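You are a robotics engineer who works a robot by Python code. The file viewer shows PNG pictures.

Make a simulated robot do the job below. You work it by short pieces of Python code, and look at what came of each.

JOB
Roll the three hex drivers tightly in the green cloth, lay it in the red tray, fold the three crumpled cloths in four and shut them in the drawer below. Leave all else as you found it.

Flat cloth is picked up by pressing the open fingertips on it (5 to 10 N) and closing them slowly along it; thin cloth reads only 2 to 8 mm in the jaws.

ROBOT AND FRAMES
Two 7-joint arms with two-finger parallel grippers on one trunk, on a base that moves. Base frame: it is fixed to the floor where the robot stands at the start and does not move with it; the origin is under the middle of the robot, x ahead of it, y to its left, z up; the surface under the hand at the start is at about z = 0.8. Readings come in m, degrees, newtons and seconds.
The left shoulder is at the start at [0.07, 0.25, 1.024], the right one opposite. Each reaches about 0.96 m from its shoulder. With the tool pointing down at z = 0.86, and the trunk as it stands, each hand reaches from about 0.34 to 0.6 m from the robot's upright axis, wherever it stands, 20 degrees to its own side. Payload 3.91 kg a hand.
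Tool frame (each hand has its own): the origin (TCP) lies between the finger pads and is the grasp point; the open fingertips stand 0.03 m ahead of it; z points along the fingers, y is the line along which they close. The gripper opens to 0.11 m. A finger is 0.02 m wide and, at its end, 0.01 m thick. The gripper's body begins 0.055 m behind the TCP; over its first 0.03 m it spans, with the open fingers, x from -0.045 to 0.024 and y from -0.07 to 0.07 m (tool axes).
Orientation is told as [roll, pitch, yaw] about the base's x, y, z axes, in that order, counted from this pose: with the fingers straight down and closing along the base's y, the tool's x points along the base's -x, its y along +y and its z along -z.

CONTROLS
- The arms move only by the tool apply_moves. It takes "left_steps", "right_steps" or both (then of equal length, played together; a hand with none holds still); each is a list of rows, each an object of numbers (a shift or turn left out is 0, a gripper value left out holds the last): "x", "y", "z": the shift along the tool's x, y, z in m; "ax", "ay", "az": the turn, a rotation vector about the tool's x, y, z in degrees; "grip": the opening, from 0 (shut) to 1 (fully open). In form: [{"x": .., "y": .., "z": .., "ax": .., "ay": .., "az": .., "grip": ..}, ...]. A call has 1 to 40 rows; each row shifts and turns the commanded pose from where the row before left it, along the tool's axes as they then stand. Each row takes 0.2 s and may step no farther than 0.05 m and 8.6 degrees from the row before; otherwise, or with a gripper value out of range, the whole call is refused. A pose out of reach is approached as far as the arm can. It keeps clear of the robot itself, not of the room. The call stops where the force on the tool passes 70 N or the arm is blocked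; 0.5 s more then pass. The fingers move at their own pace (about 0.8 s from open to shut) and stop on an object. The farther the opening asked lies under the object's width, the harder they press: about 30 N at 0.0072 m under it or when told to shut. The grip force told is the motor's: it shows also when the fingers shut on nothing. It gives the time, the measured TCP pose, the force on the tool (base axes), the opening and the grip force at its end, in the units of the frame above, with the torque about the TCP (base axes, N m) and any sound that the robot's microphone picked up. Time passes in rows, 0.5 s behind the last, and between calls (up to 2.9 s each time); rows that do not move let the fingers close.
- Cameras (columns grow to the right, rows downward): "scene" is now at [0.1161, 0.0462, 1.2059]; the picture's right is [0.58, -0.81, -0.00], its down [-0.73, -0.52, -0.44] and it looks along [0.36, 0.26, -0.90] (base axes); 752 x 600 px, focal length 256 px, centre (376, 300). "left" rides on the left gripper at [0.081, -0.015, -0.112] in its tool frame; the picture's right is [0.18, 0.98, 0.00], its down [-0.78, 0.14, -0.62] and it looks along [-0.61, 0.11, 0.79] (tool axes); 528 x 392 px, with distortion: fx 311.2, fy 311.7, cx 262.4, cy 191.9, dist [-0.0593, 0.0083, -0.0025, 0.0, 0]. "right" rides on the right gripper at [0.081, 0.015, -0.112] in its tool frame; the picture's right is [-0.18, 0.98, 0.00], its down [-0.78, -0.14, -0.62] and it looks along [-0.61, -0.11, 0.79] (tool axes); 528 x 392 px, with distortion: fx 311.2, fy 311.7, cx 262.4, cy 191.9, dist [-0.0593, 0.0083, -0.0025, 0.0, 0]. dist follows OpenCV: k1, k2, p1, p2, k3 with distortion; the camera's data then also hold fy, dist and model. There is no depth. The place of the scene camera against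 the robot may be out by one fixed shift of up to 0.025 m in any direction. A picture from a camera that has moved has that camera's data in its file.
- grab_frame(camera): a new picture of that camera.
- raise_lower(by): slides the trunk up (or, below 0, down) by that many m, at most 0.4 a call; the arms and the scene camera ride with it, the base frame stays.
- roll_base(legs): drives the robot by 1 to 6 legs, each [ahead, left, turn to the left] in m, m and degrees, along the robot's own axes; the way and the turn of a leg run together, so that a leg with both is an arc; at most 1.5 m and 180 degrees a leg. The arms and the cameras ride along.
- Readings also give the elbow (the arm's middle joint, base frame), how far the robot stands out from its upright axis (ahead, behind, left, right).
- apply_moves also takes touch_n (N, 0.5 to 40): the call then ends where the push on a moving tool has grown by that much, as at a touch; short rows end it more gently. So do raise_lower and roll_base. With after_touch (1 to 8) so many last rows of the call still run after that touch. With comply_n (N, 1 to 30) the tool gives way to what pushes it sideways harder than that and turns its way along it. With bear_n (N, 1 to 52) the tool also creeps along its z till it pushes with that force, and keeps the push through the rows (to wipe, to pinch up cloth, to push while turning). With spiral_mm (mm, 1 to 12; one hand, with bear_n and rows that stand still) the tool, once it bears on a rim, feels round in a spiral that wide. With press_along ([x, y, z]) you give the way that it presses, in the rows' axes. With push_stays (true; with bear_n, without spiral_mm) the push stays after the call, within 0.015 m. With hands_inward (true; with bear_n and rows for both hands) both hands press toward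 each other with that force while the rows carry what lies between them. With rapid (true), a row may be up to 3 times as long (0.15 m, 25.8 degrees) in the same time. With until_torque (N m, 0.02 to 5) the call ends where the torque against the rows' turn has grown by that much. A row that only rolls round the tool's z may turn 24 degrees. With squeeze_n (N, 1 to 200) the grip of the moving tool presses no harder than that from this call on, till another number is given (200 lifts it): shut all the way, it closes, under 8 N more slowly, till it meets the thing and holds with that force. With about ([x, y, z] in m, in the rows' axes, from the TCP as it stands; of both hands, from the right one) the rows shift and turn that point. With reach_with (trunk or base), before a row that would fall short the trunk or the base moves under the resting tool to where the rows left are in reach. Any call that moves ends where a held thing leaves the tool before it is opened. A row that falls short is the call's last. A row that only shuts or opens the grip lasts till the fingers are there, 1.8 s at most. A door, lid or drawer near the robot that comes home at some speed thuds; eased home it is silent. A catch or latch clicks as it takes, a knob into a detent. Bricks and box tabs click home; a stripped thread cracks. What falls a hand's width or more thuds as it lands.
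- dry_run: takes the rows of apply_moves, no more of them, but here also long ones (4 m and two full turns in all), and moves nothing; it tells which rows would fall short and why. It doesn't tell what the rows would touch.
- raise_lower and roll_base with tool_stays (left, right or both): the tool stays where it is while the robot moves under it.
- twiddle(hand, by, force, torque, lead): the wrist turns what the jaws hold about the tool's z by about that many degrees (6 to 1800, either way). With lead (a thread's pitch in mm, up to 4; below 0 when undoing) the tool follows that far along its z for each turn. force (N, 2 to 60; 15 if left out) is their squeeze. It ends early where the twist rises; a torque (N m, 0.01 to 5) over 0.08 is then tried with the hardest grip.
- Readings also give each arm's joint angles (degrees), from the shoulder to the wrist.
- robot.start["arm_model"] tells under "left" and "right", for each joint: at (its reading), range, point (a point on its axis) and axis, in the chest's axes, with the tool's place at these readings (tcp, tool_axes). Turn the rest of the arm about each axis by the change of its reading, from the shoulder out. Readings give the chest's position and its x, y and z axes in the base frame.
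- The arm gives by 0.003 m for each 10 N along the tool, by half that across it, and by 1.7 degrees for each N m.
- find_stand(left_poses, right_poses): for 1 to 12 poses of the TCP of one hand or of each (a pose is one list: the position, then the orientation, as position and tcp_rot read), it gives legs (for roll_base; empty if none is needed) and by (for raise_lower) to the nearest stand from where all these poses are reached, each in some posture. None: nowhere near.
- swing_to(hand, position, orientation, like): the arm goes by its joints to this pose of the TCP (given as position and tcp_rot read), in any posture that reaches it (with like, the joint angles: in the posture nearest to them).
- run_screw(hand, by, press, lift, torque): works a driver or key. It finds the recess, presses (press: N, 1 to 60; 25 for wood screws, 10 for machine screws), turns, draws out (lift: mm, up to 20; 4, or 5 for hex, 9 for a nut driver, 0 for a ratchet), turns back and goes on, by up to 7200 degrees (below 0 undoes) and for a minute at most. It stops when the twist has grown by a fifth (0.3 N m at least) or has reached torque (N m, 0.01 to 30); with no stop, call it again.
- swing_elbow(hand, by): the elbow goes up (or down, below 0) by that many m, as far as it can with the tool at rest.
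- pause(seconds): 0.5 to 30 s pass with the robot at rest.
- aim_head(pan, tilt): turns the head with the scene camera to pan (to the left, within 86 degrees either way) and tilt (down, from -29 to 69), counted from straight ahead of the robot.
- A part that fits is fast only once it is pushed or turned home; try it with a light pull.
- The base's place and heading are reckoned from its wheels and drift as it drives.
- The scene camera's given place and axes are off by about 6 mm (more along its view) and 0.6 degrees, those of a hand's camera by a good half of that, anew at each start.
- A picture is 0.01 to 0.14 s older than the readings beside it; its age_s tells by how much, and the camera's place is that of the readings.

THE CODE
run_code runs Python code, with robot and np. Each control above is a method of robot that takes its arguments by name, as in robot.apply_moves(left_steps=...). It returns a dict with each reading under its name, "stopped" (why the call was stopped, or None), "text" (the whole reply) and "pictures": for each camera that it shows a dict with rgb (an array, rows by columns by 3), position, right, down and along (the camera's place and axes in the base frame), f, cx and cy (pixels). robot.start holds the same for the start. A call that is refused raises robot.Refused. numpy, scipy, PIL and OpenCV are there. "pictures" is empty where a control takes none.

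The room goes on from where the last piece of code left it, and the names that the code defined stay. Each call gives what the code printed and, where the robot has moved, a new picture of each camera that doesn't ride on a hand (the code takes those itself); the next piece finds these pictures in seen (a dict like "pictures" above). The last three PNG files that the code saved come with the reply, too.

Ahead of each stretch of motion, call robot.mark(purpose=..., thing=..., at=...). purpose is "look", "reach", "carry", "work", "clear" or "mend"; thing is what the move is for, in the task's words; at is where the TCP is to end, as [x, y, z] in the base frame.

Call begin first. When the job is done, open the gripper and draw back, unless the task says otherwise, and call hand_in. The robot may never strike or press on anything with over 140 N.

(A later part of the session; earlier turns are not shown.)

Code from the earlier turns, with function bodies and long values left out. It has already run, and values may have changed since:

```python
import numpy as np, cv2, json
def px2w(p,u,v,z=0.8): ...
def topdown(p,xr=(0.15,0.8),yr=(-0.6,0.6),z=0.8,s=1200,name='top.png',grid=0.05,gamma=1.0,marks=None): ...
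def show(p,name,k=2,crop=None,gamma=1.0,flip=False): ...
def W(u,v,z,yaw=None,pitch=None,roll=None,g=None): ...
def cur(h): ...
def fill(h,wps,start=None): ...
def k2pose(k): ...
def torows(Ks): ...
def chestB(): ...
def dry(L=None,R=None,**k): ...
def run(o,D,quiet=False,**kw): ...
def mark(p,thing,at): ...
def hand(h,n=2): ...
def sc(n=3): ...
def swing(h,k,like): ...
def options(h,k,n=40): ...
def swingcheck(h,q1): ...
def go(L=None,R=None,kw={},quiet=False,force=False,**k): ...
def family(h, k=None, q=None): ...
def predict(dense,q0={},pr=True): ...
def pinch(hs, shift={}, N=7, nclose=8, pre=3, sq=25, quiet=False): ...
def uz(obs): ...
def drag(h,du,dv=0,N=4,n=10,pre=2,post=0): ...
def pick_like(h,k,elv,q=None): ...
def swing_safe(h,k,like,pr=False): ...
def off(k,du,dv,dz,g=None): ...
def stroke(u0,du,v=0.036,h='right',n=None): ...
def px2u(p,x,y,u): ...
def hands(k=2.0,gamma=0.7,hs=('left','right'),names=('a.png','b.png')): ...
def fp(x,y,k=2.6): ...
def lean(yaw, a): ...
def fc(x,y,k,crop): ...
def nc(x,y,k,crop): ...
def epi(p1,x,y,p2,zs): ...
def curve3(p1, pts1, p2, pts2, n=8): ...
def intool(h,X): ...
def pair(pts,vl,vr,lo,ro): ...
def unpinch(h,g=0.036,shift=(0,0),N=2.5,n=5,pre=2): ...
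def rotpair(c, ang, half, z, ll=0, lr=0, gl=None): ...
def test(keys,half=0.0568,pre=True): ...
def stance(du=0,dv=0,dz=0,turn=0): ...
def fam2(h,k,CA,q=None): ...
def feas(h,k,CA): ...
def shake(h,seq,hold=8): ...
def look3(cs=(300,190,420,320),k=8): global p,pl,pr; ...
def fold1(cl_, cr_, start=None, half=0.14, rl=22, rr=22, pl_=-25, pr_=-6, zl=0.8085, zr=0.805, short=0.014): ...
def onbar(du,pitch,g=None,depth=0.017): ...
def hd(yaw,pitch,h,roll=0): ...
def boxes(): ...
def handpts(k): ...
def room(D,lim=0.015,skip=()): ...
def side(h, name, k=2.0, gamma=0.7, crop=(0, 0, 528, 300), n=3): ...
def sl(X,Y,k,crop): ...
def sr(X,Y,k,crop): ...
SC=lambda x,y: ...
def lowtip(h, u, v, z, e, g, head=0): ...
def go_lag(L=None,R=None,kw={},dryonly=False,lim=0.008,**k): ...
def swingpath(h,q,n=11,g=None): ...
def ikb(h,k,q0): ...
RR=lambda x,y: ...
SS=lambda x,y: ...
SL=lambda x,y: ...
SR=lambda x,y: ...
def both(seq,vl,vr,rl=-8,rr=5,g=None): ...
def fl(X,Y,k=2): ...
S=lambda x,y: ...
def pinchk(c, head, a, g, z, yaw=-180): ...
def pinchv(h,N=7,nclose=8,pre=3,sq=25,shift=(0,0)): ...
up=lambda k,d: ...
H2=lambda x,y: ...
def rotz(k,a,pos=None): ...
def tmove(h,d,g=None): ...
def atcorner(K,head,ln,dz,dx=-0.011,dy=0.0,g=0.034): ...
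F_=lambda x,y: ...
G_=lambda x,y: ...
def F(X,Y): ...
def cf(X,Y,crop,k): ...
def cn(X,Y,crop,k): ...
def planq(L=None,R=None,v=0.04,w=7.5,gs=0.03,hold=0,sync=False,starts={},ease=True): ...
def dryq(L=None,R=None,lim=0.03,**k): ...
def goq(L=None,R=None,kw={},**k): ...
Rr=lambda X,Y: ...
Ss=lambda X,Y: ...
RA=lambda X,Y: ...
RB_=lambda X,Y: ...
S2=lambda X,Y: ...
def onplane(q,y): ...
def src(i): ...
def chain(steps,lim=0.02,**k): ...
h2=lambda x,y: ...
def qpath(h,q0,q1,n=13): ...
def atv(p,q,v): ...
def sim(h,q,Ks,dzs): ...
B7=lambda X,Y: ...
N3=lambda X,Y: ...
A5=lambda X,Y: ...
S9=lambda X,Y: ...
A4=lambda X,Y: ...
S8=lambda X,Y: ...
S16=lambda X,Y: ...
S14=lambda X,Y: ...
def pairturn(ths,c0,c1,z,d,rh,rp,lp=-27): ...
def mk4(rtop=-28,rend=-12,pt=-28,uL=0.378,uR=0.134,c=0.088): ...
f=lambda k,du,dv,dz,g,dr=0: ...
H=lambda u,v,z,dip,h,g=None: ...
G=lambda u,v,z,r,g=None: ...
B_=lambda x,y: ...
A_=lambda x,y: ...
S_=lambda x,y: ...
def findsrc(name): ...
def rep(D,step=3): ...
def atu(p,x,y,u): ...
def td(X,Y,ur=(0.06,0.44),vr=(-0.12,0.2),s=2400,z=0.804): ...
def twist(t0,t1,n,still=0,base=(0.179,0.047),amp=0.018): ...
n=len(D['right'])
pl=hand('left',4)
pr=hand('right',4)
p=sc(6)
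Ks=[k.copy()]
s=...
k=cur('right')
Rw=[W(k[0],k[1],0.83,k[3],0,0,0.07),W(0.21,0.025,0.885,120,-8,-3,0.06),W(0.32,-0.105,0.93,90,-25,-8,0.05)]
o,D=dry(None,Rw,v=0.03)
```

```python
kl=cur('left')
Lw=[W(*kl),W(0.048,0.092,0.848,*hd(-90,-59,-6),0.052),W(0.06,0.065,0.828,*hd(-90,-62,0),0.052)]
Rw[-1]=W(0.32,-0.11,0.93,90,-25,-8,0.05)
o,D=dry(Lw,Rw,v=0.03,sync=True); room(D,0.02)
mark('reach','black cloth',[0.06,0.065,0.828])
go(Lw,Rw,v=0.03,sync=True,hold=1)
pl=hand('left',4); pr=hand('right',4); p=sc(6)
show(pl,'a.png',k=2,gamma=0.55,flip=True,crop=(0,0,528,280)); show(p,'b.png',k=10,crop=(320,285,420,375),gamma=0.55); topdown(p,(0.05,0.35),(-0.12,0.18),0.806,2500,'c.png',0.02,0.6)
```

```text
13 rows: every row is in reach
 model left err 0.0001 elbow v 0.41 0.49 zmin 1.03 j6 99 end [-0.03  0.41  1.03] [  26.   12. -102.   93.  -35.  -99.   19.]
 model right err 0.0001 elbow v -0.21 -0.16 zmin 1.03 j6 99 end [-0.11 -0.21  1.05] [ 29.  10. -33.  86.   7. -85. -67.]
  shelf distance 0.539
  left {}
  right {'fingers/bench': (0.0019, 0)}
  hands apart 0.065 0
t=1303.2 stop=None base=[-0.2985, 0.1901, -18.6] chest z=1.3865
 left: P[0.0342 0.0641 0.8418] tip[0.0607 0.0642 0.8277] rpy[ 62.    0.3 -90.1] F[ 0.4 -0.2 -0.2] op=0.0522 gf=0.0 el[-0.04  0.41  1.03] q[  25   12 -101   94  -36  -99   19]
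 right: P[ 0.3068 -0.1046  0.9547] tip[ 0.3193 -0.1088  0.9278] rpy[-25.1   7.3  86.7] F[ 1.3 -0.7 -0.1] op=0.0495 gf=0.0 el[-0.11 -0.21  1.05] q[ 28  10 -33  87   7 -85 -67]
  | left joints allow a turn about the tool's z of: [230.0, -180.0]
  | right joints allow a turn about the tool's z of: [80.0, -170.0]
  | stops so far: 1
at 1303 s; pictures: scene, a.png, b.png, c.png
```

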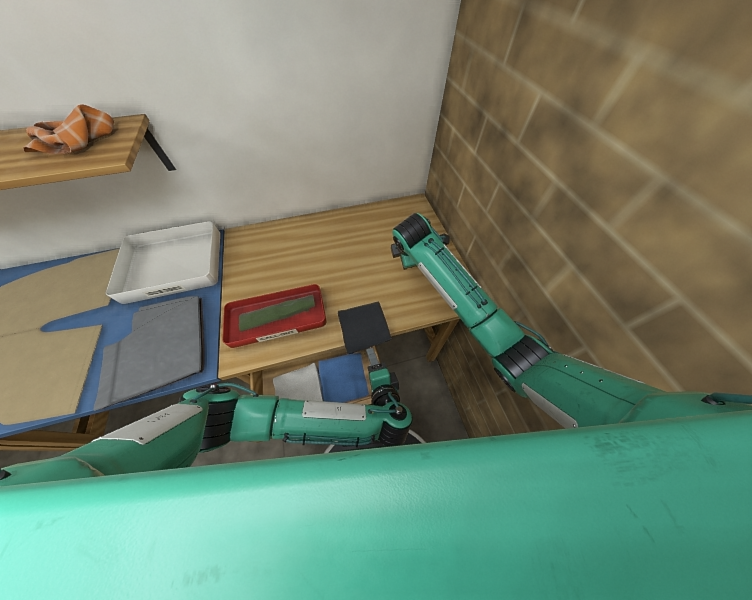

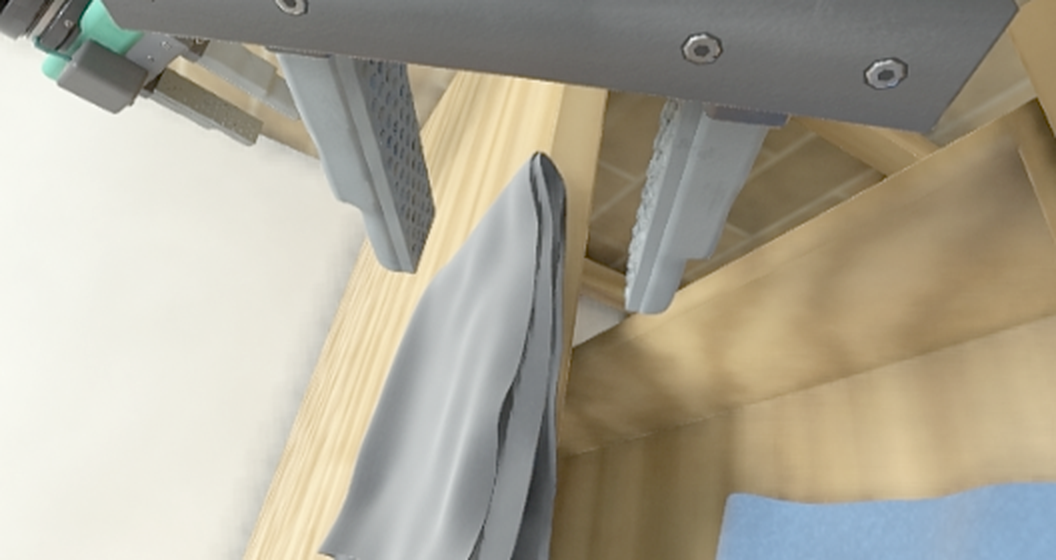

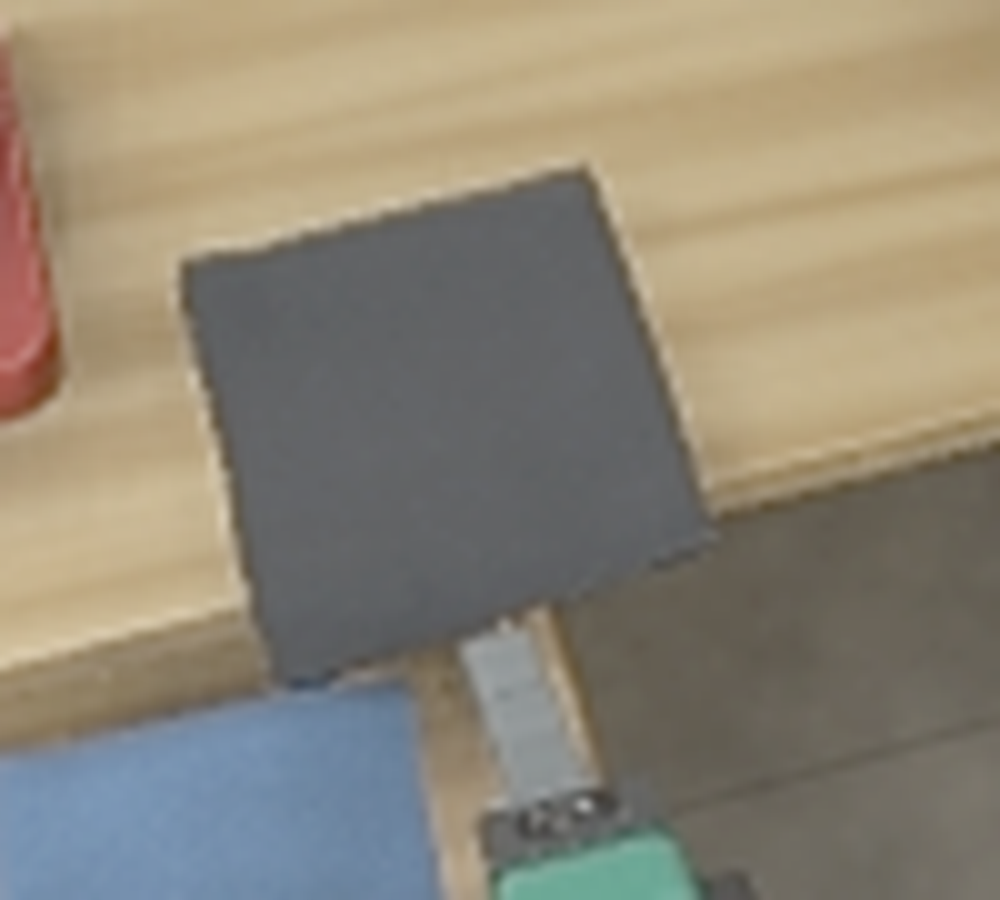

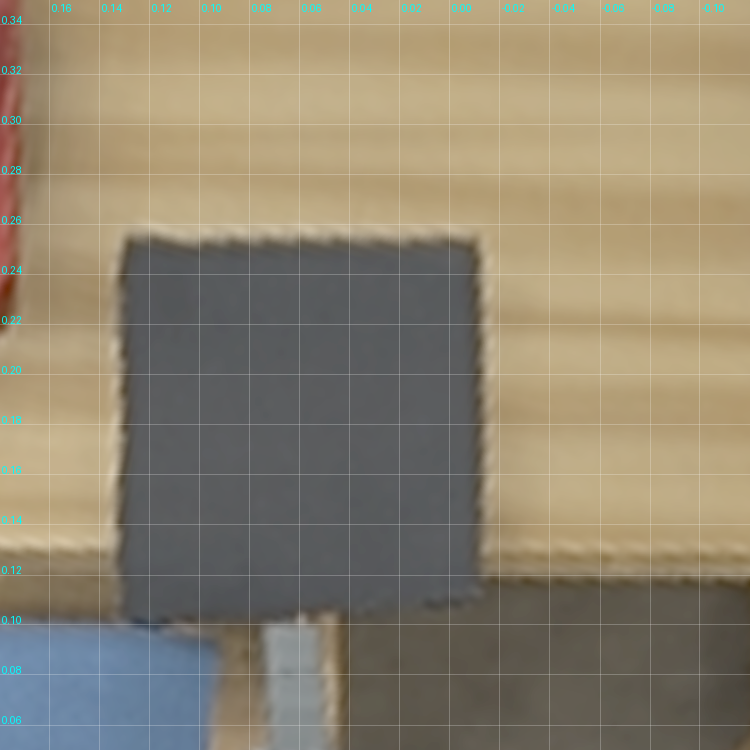

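```python
cS=(320,285,420,375)
show(pl,'a.png',k=3,gamma=0.55,flip=True,crop=(150,0,350,240))
S_=[cn(*a,cS,10) for a in [(718,535),(620,580),(520,615),(420,648),(290,688)]]
for nm,pts in [('low',[(545,155),(566,200),(563,300),(555,400),(556,470),(551,555)]),('top',[(540,153),(536,220),(527,290),(503,400),(492,490),(472,555)])]:
    print(nm); print(curve3(pl,[fl(*a) for a in pts],p,S_,7).round(3))
for xy in [(563,300),(555,400),(556,470)]: print(xy,[atu(pl,*fl(*xy),u).round(3) for u in (0.106,0.112)])
for xy in [(527,290),(503,400),(492,490)]: print(xy,[px2w(pl,*fl(*xy),z).round(3) for z in (0.803,0.808)])
```

```text
low
[[ 0.11  -0.013  0.811  1.013]
 [ 0.113  0.007  0.795  0.085]
 [ 0.11   0.038  0.793  0.096]
 [ 0.109  0.063  0.791  0.084]
 [ 0.108  0.085  0.789  0.102]
 [ 0.109  0.105  0.785  0.027]
 [ 0.109  0.122  0.783  0.071]]
top
[[ 0.109 -0.012  0.813  0.844]
 [ 0.105  0.02   0.81   0.023]
 [ 0.103  0.048  0.809  0.049]
 [ 0.101  0.073  0.811  0.078]
 [ 0.1    0.094  0.811  0.11 ]
 [ 0.1    0.112  0.809  0.02 ]
 [ 0.098  0.128  0.812  0.571]]
(563, 300) [array([0.106, 0.046, 0.794]), array([0.112, 0.042, 0.791])]
(555, 400) [array([0.106, 0.08 , 0.791]), array([0.112, 0.078, 0.788])]
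(556, 470) [array([0.106, 0.1  , 0.787]), array([0.112, 0.099, 0.784])]
(527, 290) [array([0.118, 0.041, 0.803]), array([0.106, 0.047, 0.808])]
(503, 400) [array([0.12 , 0.081, 0.803]), array([0.108, 0.085, 0.808])]
(492, 490) [array([0.115, 0.109, 0.803]), array([0.103, 0.111, 0.808])]
at 1303 s; pictures: a.png
```

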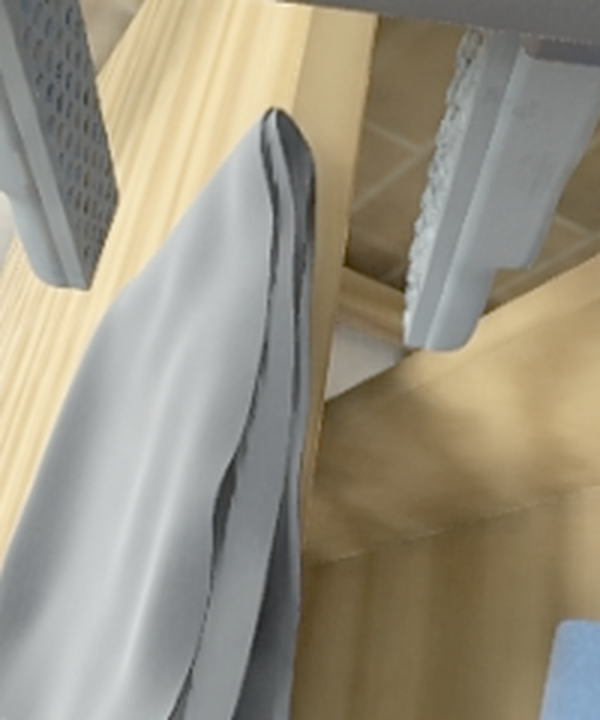

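```python
vm=0.060
L=[lowtip('left',0.075,vm+0.002,0.787,28,0.052,0),lowtip('left',0.098,vm,0.781,28,0.052,0),lowtip('left',0.123,vm,0.781,28,0.052,0)]
mark('reach','black cloth',[0.138,0.06,0.816])
go_lag(L,None,v=0.012,gs=0.012,lim=0.02)
pl=hand('left',4); show(pl,'a.png',k=3,gamma=0.55,flip=True,crop=(120,0,380,260))
```

```text
12 every row is in reach
 model left err 0.0002 elbow v 0.4 0.41 zmin 1.03 j6 99 end [-0.01  0.4   1.04] [ 29.  12. -98.  85. -32. -89.  21.]
  shelf distance 0.554
  left {'body/drawer front': (0.0161, 4), 'body/drawer right': (0.0171, 6), 'fingers/drawer right': (0.0081, 6), 'fingers/bench': (0.008, 9)}
t=1305.5 stop=None base=[-0.2985, 0.1901, -18.6] chest z=1.3865
 left: P[0.1087 0.0602 0.8185] tip[0.1353 0.0603 0.8045] rpy[ 62.2  -0.1 -89.8] F[0.1 0.  0.1] op=0.0522 gf=0.0 el[-0.01  0.4   1.04] q[ 30  12 -99  86 -32 -90  21]
 right: P[ 0.3067 -0.105   0.9545] tip[ 0.3192 -0.1092  0.9276] rpy[-25.1   7.3  86.7] F[ 1.  -0.7 -0.1] op=0.0495 gf=0.1 el[-0.11 -0.21  1.05] q[ 28  10 -33  87   7 -85 -67]
  | left joints allow a turn about the tool's z of: [230.0, -180.0]
  | stops so far: 1
at 1306 s; pictures: scene, a.png
```

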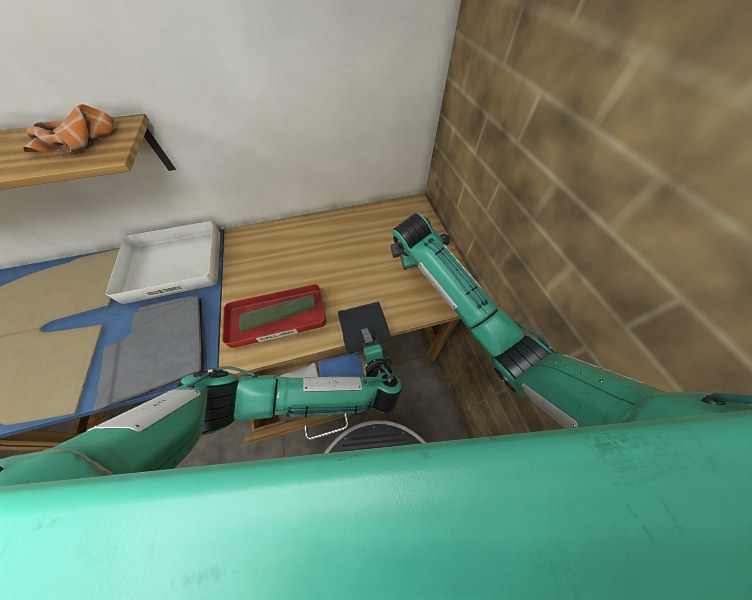

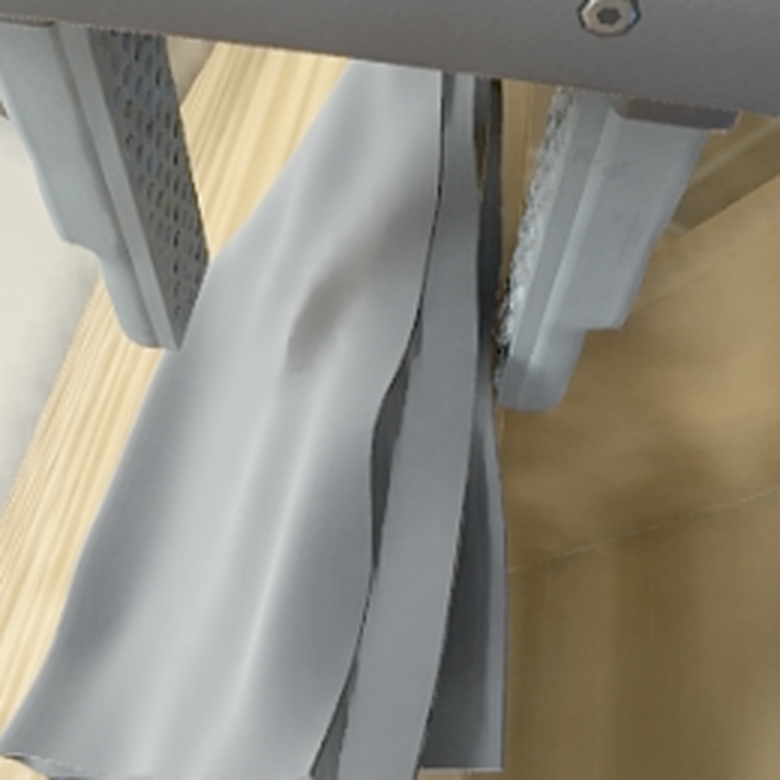

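```python
L=[lowtip('left',0.1235,vm,0.795,25,0.046,0),lowtip('left',0.1245,vm,0.805,23,0.04,0),lowtip('left',0.128,vm,0.813,22,0.032,0),lowtip('left',0.139,vm,0.8145,22,0.026,0)]
mark('reach','black cloth',[0.141,0.06,0.82])
go_lag(L,None,v=0.007,gs=0.008,lim=0.02)
pl=hand('left',4); show(pl,'a.png',k=3,gamma=0.55,flip=True,crop=(120,0,380,260)); p=sc(6); topdown(p,(0.05,0.35),(-0.12,0.18),0.806,2500,'c.png',0.02,0.6)
```

```text
10 every row is in reach
 model left err 0.0002 elbow v 0.4 0.4 zmin 1.04 j6 94 end [-0.    0.4   1.04] [  31.   12. -100.   86.  -36.  -93.   22.]
  shelf distance 0.547
  left {'body/drawer right': (0.0172, 0), 'fingers/drawer right': (0.0086, 0), 'fingers/bench': (0.004, 6)}
t=1307.7 stop=None base=[-0.2985, 0.1901, -18.6] chest z=1.3865
 left: P[0.1162 0.0601 0.8378] tip[0.144  0.0601 0.8265] rpy[ 67.8   0.  -89.9] F[ 0.  -0.2 -0.2] op=0.0273 gf=0.0 el[-0.01  0.4   1.04] q[  30   12 -100   86  -36  -93   21]
 right: P[ 0.3068 -0.105   0.9544] tip[ 0.3193 -0.1092  0.9275] rpy[-25.1   7.3  86.7] F[ 1.2 -0.6 -0.3] op=0.0495 gf=0.0 el[-0.11 -0.21  1.05] q[ 28  10 -33  87   7 -85 -67]
  | left joints allow a turn about the tool's z of: [230.0, -170.0]
  | stops so far: 1
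at 1308 s; pictures: scene, a.png, c.png
```

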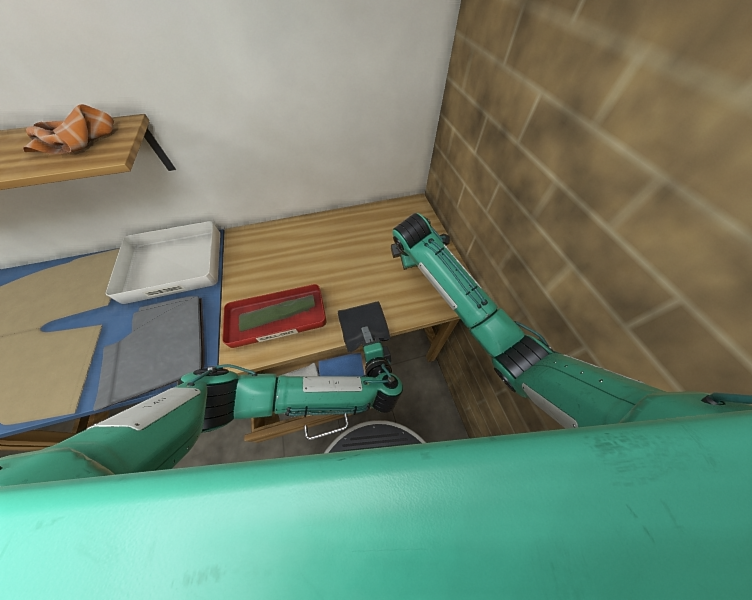

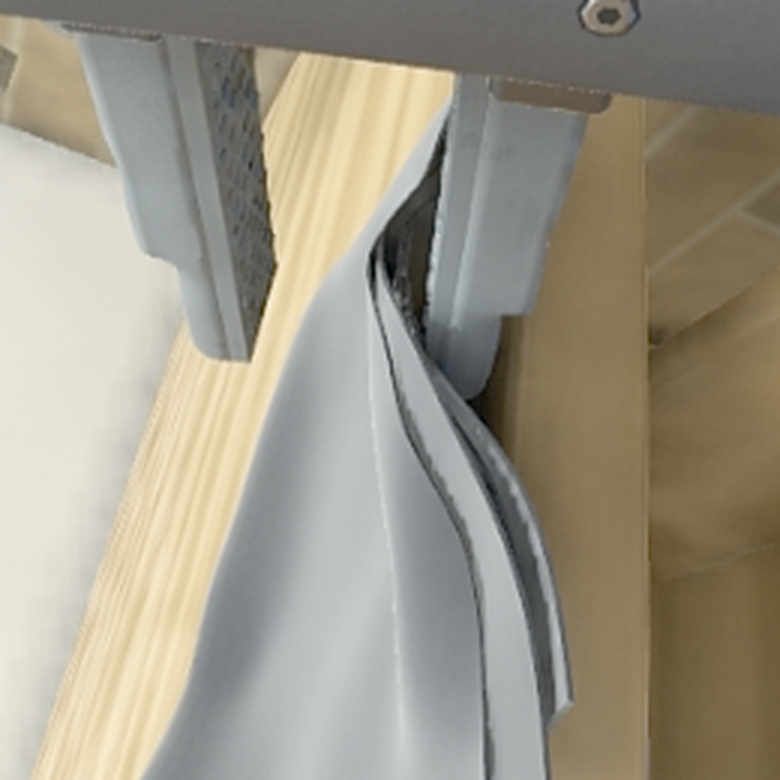

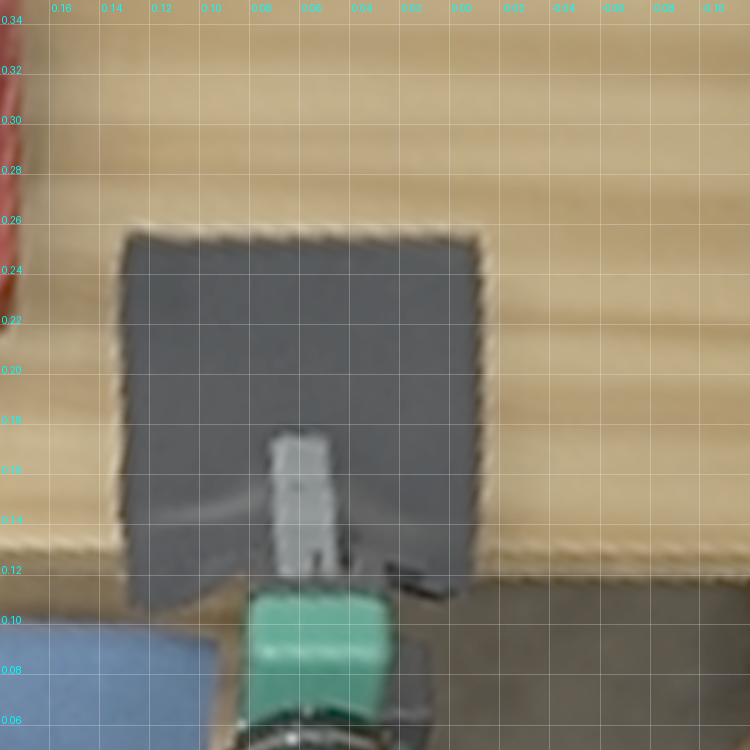

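```python
L=[lowtip('left',0.141,vm,0.8155,24,0.011,0)]
mark('reach','black cloth',[0.141,0.06,0.817])
go(L,None,v=0.007,gs=0.006)
k=cur('left'); k1=np.array(lowtip('left',0.1415,vm,0.8175,25,0.0,0),float)
D={'left':np.array([k,k1,k1,k1])}; o={'left_steps':torows(D['left'])}
x=run(o,D,squeeze_n=200)
pl=hand('left',4); show(pl,'a.png',k=4,gamma=0.55,flip=True,crop=(170,20,370,240)); p=sc(6); topdown(p,(0.05,0.35),(-0.12,0.18),0.806,2500,'c.png',0.02,0.6)
```

```text
t=1309.3 stop=None base=[-0.2985, 0.1901, -18.6] chest z=1.3865
 left: P[0.1153 0.0599 0.8327] tip[0.1427 0.0598 0.8205] rpy[ 66.    0.1 -90.2] F[ 0.4 -0.5  0. ] op=0.0114 gf=0.1 el[-0.01  0.4   1.04] q[ 30  12 -99  86 -35 -92  21]
 right: P[ 0.3068 -0.105   0.9544] tip[ 0.3193 -0.1092  0.9275] rpy[-25.1   7.3  86.7] F[ 1.  -0.9 -0.3] op=0.0495 gf=0.0 el[-0.11 -0.21  1.05] q[ 28  10 -33  87   7 -85 -67]
  | left joints allow a turn about the tool's z of: [230.0, -170.0]
  | stops so far: 1
t=1310.0 stop=None base=[-0.2985, 0.1901, -18.6] chest z=1.3865
 left: P[0.1148 0.0597 0.8301] tip[0.142  0.0598 0.8176] rpy[ 65.3  -0.3 -89.7] F[ 0.6 -0.3 -0.2] op=0.003 gf=29.7 el[-0.01  0.4   1.04] q[ 30  12 -99  86 -34 -92  21]
 right: P[ 0.3067 -0.105   0.9544] tip[ 0.3192 -0.1092  0.9275] rpy[-25.1   7.3  86.7] F[ 0.9 -0.9 -0.2] op=0.0495 gf=0.1 el[-0.11 -0.21  1.05] q[ 28  10 -33  87   7 -85 -67]
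  | left joints allow a turn about the tool's z of: [230.0, -170.0]
  | stops so far: 1
at 1310 s; pictures: scene, a.png, c.png
```

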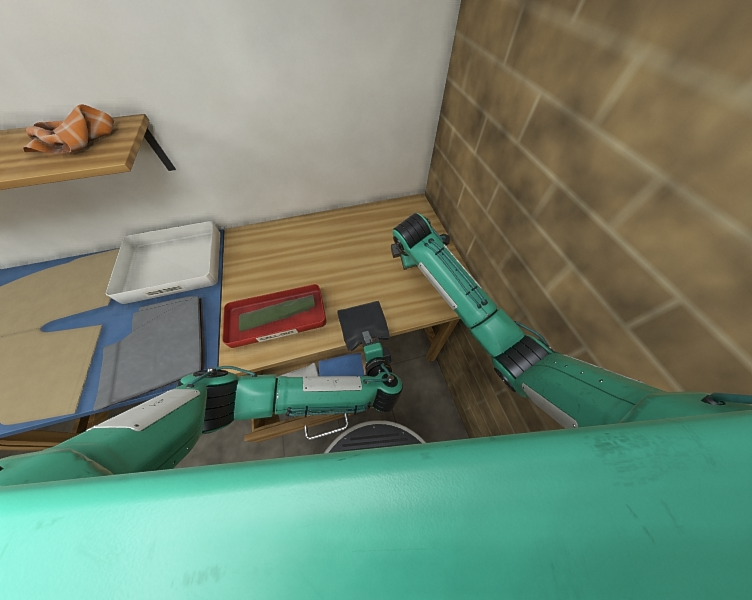

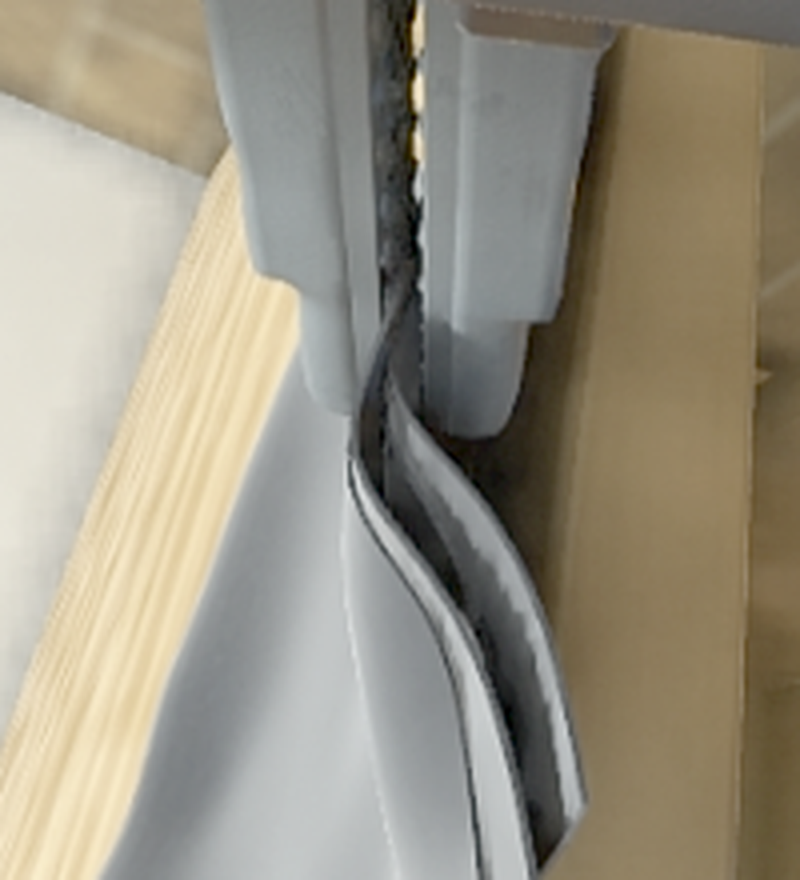

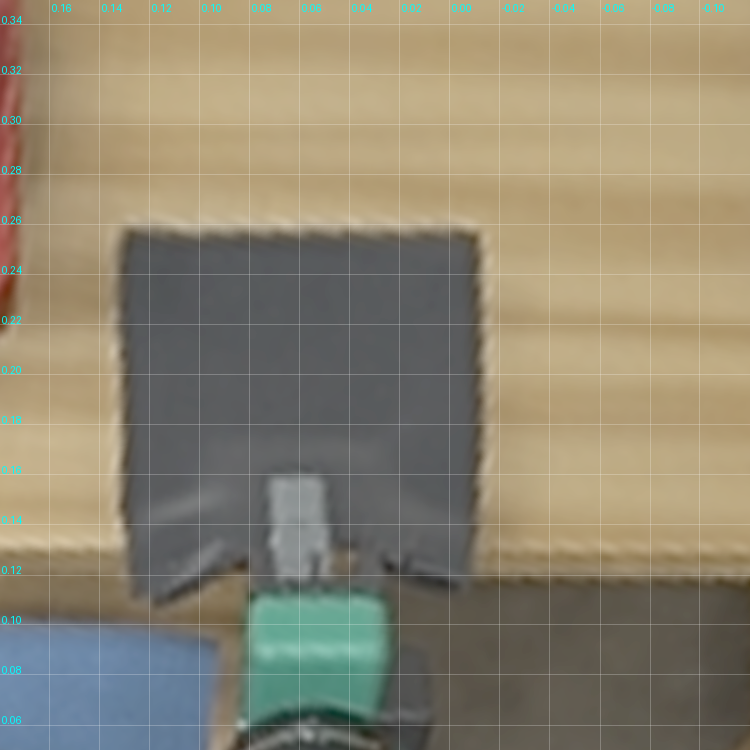

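```python
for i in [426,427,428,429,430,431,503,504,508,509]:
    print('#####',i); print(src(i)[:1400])
p=sc(8); topdown(p,(-0.06,0.16),(0.02,0.46),0.70,2400,'c.png',0.02,0.8)
```

```text
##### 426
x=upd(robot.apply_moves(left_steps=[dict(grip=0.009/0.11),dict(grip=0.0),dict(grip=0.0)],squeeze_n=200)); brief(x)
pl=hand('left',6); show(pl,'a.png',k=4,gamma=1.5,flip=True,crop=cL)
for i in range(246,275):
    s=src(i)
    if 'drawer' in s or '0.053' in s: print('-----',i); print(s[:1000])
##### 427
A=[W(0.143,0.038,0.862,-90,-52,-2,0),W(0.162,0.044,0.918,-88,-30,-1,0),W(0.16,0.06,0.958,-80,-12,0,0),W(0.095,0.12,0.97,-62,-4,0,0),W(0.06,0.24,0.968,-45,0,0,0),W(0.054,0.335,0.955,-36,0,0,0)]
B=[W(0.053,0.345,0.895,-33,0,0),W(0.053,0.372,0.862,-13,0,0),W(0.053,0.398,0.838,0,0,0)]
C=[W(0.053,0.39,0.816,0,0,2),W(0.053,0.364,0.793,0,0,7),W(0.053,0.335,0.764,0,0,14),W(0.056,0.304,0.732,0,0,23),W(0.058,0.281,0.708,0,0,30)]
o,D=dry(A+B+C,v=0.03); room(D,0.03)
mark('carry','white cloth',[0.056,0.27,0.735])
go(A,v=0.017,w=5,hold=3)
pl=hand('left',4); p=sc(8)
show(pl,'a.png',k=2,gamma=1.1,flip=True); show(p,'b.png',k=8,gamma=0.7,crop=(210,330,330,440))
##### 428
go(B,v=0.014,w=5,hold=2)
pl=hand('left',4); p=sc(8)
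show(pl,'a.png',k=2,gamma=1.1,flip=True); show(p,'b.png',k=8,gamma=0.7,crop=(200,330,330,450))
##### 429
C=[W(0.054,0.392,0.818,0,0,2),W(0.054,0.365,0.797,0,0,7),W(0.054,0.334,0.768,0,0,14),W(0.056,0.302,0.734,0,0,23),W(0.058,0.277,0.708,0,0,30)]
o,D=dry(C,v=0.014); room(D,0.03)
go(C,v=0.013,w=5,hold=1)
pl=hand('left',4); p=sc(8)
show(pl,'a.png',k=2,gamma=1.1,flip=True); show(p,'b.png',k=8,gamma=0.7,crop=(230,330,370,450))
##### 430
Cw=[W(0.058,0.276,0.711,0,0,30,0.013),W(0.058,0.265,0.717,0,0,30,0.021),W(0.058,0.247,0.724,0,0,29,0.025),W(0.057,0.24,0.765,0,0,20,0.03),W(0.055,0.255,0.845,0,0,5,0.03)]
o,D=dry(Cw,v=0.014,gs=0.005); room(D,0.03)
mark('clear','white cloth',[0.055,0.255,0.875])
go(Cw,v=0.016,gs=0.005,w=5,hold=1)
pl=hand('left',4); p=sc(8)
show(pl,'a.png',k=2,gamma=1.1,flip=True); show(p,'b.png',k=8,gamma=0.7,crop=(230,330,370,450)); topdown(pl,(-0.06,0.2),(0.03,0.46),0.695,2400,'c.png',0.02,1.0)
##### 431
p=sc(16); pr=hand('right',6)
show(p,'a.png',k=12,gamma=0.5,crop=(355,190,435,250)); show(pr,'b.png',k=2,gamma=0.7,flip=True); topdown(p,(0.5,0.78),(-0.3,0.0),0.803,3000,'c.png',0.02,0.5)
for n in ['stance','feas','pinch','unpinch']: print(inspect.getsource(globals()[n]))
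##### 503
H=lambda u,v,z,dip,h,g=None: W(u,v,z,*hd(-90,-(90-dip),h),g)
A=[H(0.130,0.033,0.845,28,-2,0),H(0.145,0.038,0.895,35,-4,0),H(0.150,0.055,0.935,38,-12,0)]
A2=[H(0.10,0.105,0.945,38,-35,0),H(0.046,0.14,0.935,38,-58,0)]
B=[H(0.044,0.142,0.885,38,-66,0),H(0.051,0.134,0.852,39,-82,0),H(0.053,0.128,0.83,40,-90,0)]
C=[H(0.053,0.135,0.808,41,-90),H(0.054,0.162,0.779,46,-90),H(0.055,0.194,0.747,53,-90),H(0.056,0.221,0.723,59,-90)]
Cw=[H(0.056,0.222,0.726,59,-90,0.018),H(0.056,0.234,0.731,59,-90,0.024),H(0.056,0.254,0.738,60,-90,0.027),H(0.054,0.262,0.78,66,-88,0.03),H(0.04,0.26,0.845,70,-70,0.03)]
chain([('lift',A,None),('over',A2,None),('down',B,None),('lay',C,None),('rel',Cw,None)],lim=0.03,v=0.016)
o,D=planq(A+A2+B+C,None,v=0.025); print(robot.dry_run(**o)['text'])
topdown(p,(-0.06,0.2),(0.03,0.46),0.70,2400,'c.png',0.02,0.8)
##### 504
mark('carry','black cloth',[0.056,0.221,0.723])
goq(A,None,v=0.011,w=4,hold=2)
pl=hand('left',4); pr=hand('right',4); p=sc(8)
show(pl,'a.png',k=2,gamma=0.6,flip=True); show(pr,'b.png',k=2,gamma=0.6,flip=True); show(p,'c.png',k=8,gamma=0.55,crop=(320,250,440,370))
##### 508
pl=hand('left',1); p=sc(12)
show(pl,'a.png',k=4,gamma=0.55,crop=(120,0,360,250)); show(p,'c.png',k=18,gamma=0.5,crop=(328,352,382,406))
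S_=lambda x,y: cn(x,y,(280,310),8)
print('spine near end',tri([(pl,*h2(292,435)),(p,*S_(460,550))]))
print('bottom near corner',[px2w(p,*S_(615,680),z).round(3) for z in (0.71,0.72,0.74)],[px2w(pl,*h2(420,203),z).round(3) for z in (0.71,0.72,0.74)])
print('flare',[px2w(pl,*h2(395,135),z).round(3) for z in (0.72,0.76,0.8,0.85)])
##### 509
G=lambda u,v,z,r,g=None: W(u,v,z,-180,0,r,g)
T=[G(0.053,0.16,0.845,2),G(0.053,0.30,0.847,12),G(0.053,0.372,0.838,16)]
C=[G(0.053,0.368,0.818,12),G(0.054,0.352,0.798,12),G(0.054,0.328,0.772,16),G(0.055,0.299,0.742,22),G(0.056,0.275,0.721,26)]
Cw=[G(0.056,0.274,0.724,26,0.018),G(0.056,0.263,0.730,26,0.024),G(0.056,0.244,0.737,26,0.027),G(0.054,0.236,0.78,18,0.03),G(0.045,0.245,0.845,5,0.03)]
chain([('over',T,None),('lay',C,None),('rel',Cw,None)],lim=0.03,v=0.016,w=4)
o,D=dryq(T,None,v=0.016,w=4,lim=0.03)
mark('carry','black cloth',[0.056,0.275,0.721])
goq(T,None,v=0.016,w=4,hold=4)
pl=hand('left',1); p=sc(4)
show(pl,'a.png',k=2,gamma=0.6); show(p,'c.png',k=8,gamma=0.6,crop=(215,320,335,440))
at 1310 s; pictures: c.png
```

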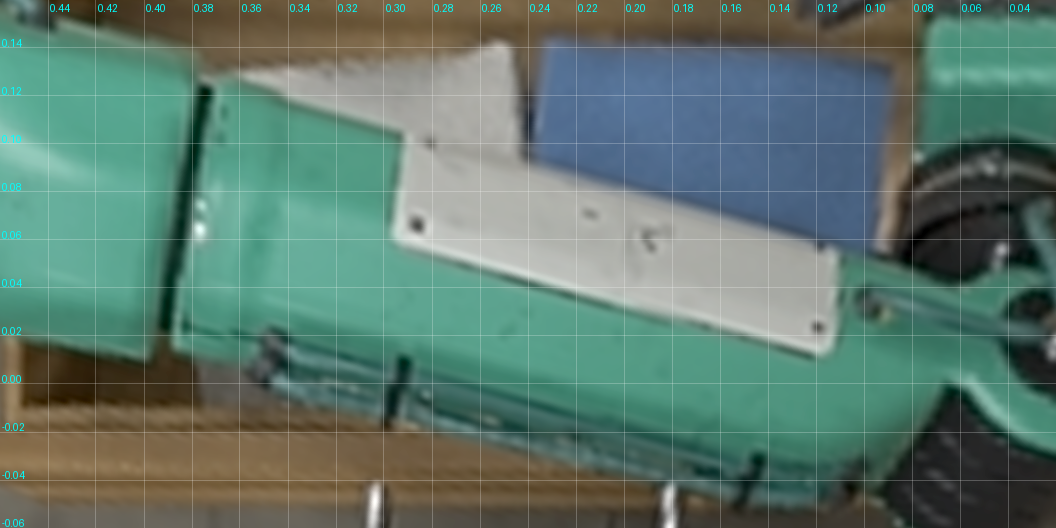

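```python
A=[W(0.147,0.060,0.862,-90,-50,0,0),W(0.168,0.062,0.915,-88,-26,0,0),W(0.168,0.068,0.957,-82,-8,0,0)]
A2=[W(0.095,0.125,0.97,-62,-3,0,0),W(0.06,0.24,0.968,-45,0,0,0),W(0.054,0.335,0.957,-36,0,0,0)]
B=[W(0.053,0.345,0.90,-33,0,0),W(0.053,0.368,0.872,-13,0,0),W(0.053,0.392,0.852,0,0,0)]
C=[W(0.054,0.388,0.832,0,0,2),W(0.054,0.362,0.811,0,0,7),W(0.054,0.331,0.781,0,0,14),W(0.055,0.298,0.746,0,0,23),W(0.056,0.272,0.720,0,0,30)]
chain([('lift',A,None),('over',A2,None),('down',B,None),('lay',C,None)],lim=0.03,v=0.016)
o,D=dry(A,None,v=0.014,w=5); D['right']=np.array([cur('right')]*len(D['left'])); room(D,0.02)
mark('carry','black cloth',[0.056,0.272,0.72])
go(A,None,v=0.014,w=5,hold=2)
pl=hand('left',4); pr=hand('right',4); p=sc(8)
show(pl,'a.png',k=2,gamma=0.6,flip=True); show(pr,'b.png',k=2,gamma=0.6,flip=True); show(p,'c.png',k=8,gamma=0.55,crop=(300,250,420,370))
```

```text
== lift 12
 model left err 0.0 elbow v 0.4 0.43 zmin 1.04 j6 104 end [0.06 0.42 1.09] [  39.   16.  -63.  103.   35. -104.   -5.]
  shelf distance 0.473
  left {'body/drawer right': (0.0245, 0), 'fingers/bench': (0.0083, 0)}
== over 21
 model left err 0.0001 elbow v 0.42 0.66 zmin 1.06 j6 113 end [-0.12  0.66  1.12] [   5.   49.  -35.  134.   43. -101.   28.]
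  shelf distance 0.473
  left {}
== down 11
 model left err 0.0001 elbow v 0.66 0.67 zmin 1.11 j6 101 end [-0.19  0.67  1.11] [-11.  48. -26. 122.  35. -86.  50.]
  shelf distance 0.488
  left {}
== lay 14
 model left err 0.0002 elbow v 0.47 0.67 zmin 1.01 j6 104 end [-0.13  0.47  1.01] [   7.   17.  -52.   87.    2. -104.   59.]
  shelf distance 0.488
  left {'fingers/drawer floor': (0.0255, 14)}
14 rows: every row is in reach
 model left err 0.0 elbow v 0.4 0.43 zmin 1.04 j6 104 end [0.06 0.42 1.09] [  39.   16.  -63.  103.   35. -104.   -5.]
  shelf distance 0.473
  left {'fingers/bench': (0.0083, 0)}
  right {}
  hands apart 0.064 12
t=1313.3 stop=None base=[-0.2985, 0.1901, -18.6] chest z=1.386
 left: P[0.1646 0.0678 0.9868] tip[0.1686 0.0678 0.9571] rpy[  7.5  -0.9 -82.4] F[ 0.5 -0.1 -0.8] op=0.003 gf=29.9 el[0.06 0.42 1.09] q[  40   16  -64  104   36 -104   -4]
 right: P[ 0.3068 -0.1049  0.9544] tip[ 0.3193 -0.1091  0.9275] rpy[-25.1   7.3  86.7] F[ 1.2 -0.7 -0.2] op=0.0495 gf=0.1 el[-0.11 -0.21  1.05] q[ 28  10 -33  87   7 -85 -67]
  | left joints allow a turn about the tool's z of: [190.0, -150.0]
  | stops so far: 1
at 1315 s; pictures: scene, a.png, b.png, c.png
```

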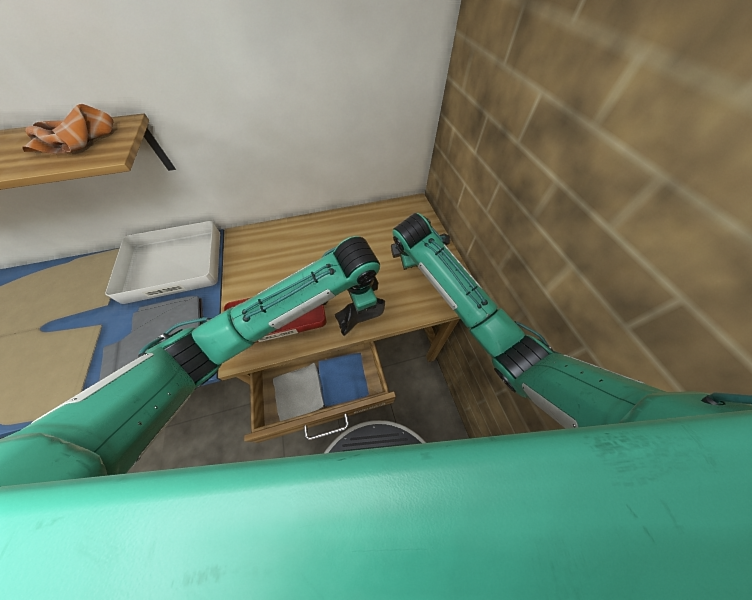

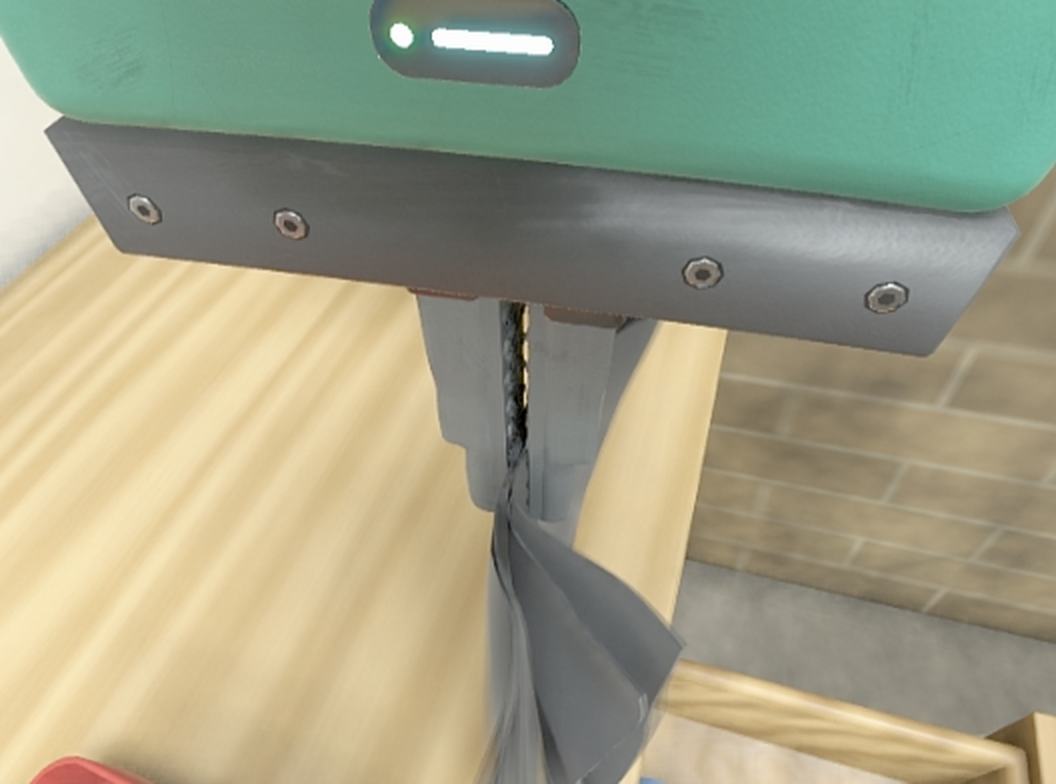

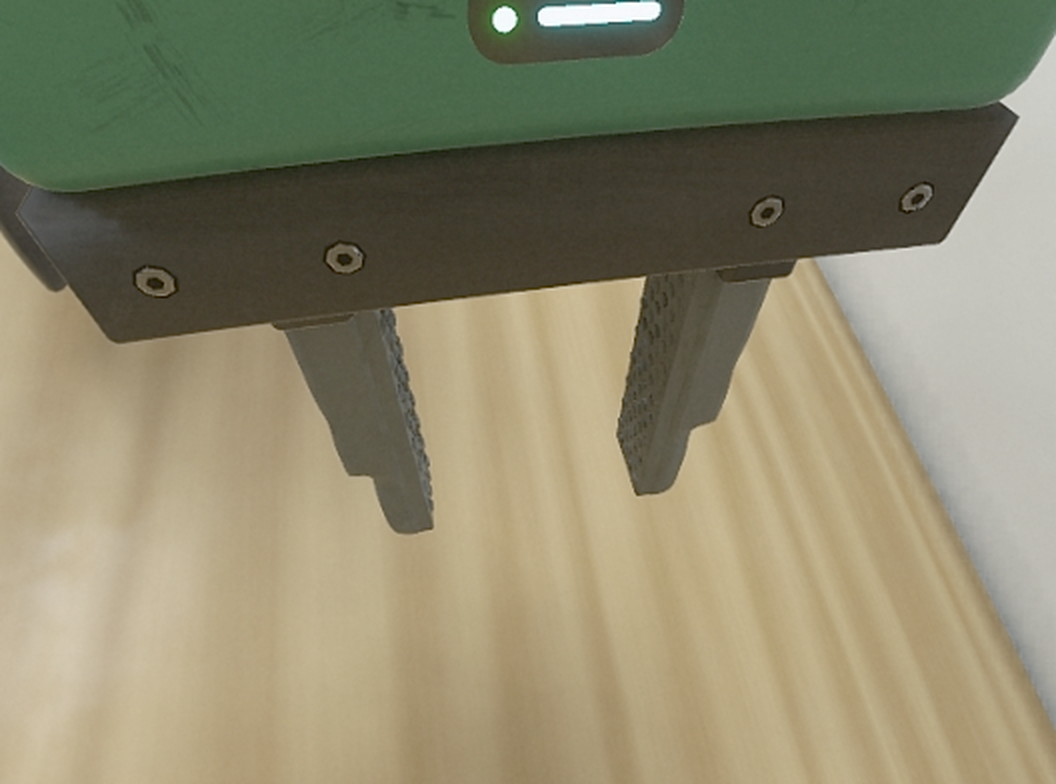

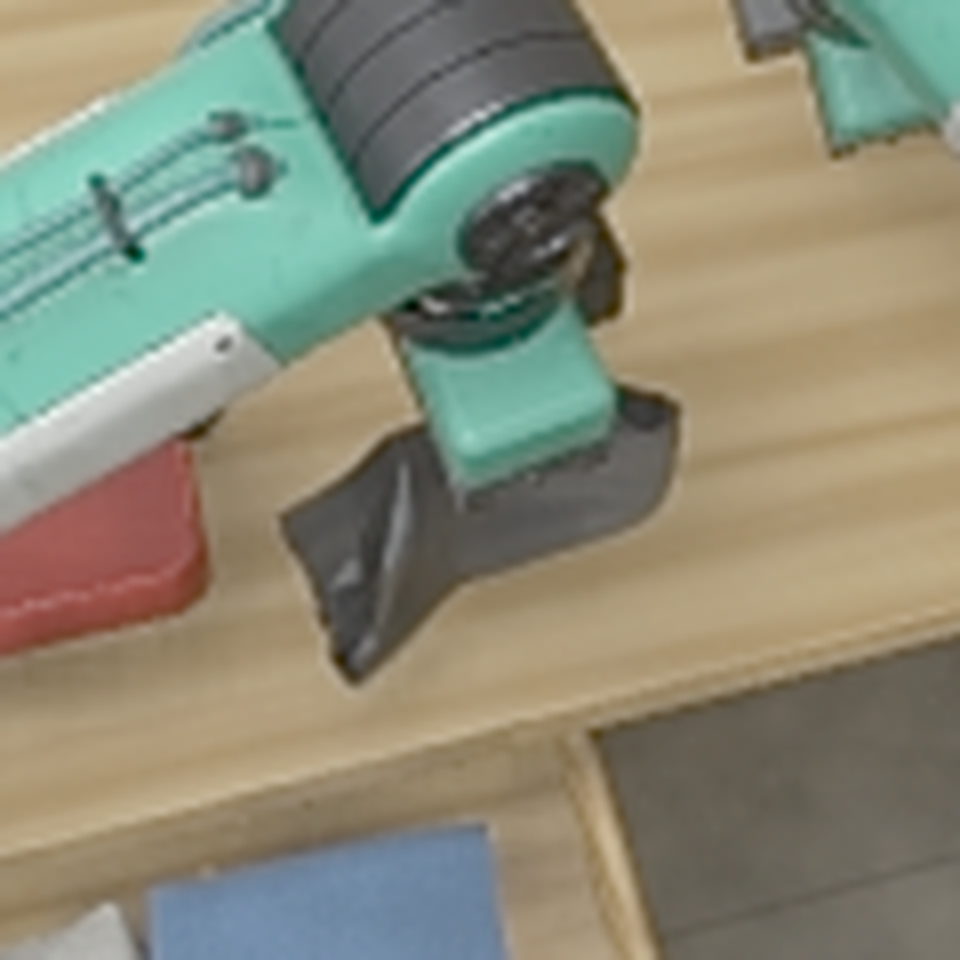

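```python
pl=hand('left',4); p=sc(10)
show(pl,'a.png',k=4,gamma=0.5,flip=True,crop=(130,0,360,240)); show(p,'c.png',k=16,gamma=0.5,crop=(328,288,392,342))
```

```text
at 1315 s; pictures: a.png, c.png
```

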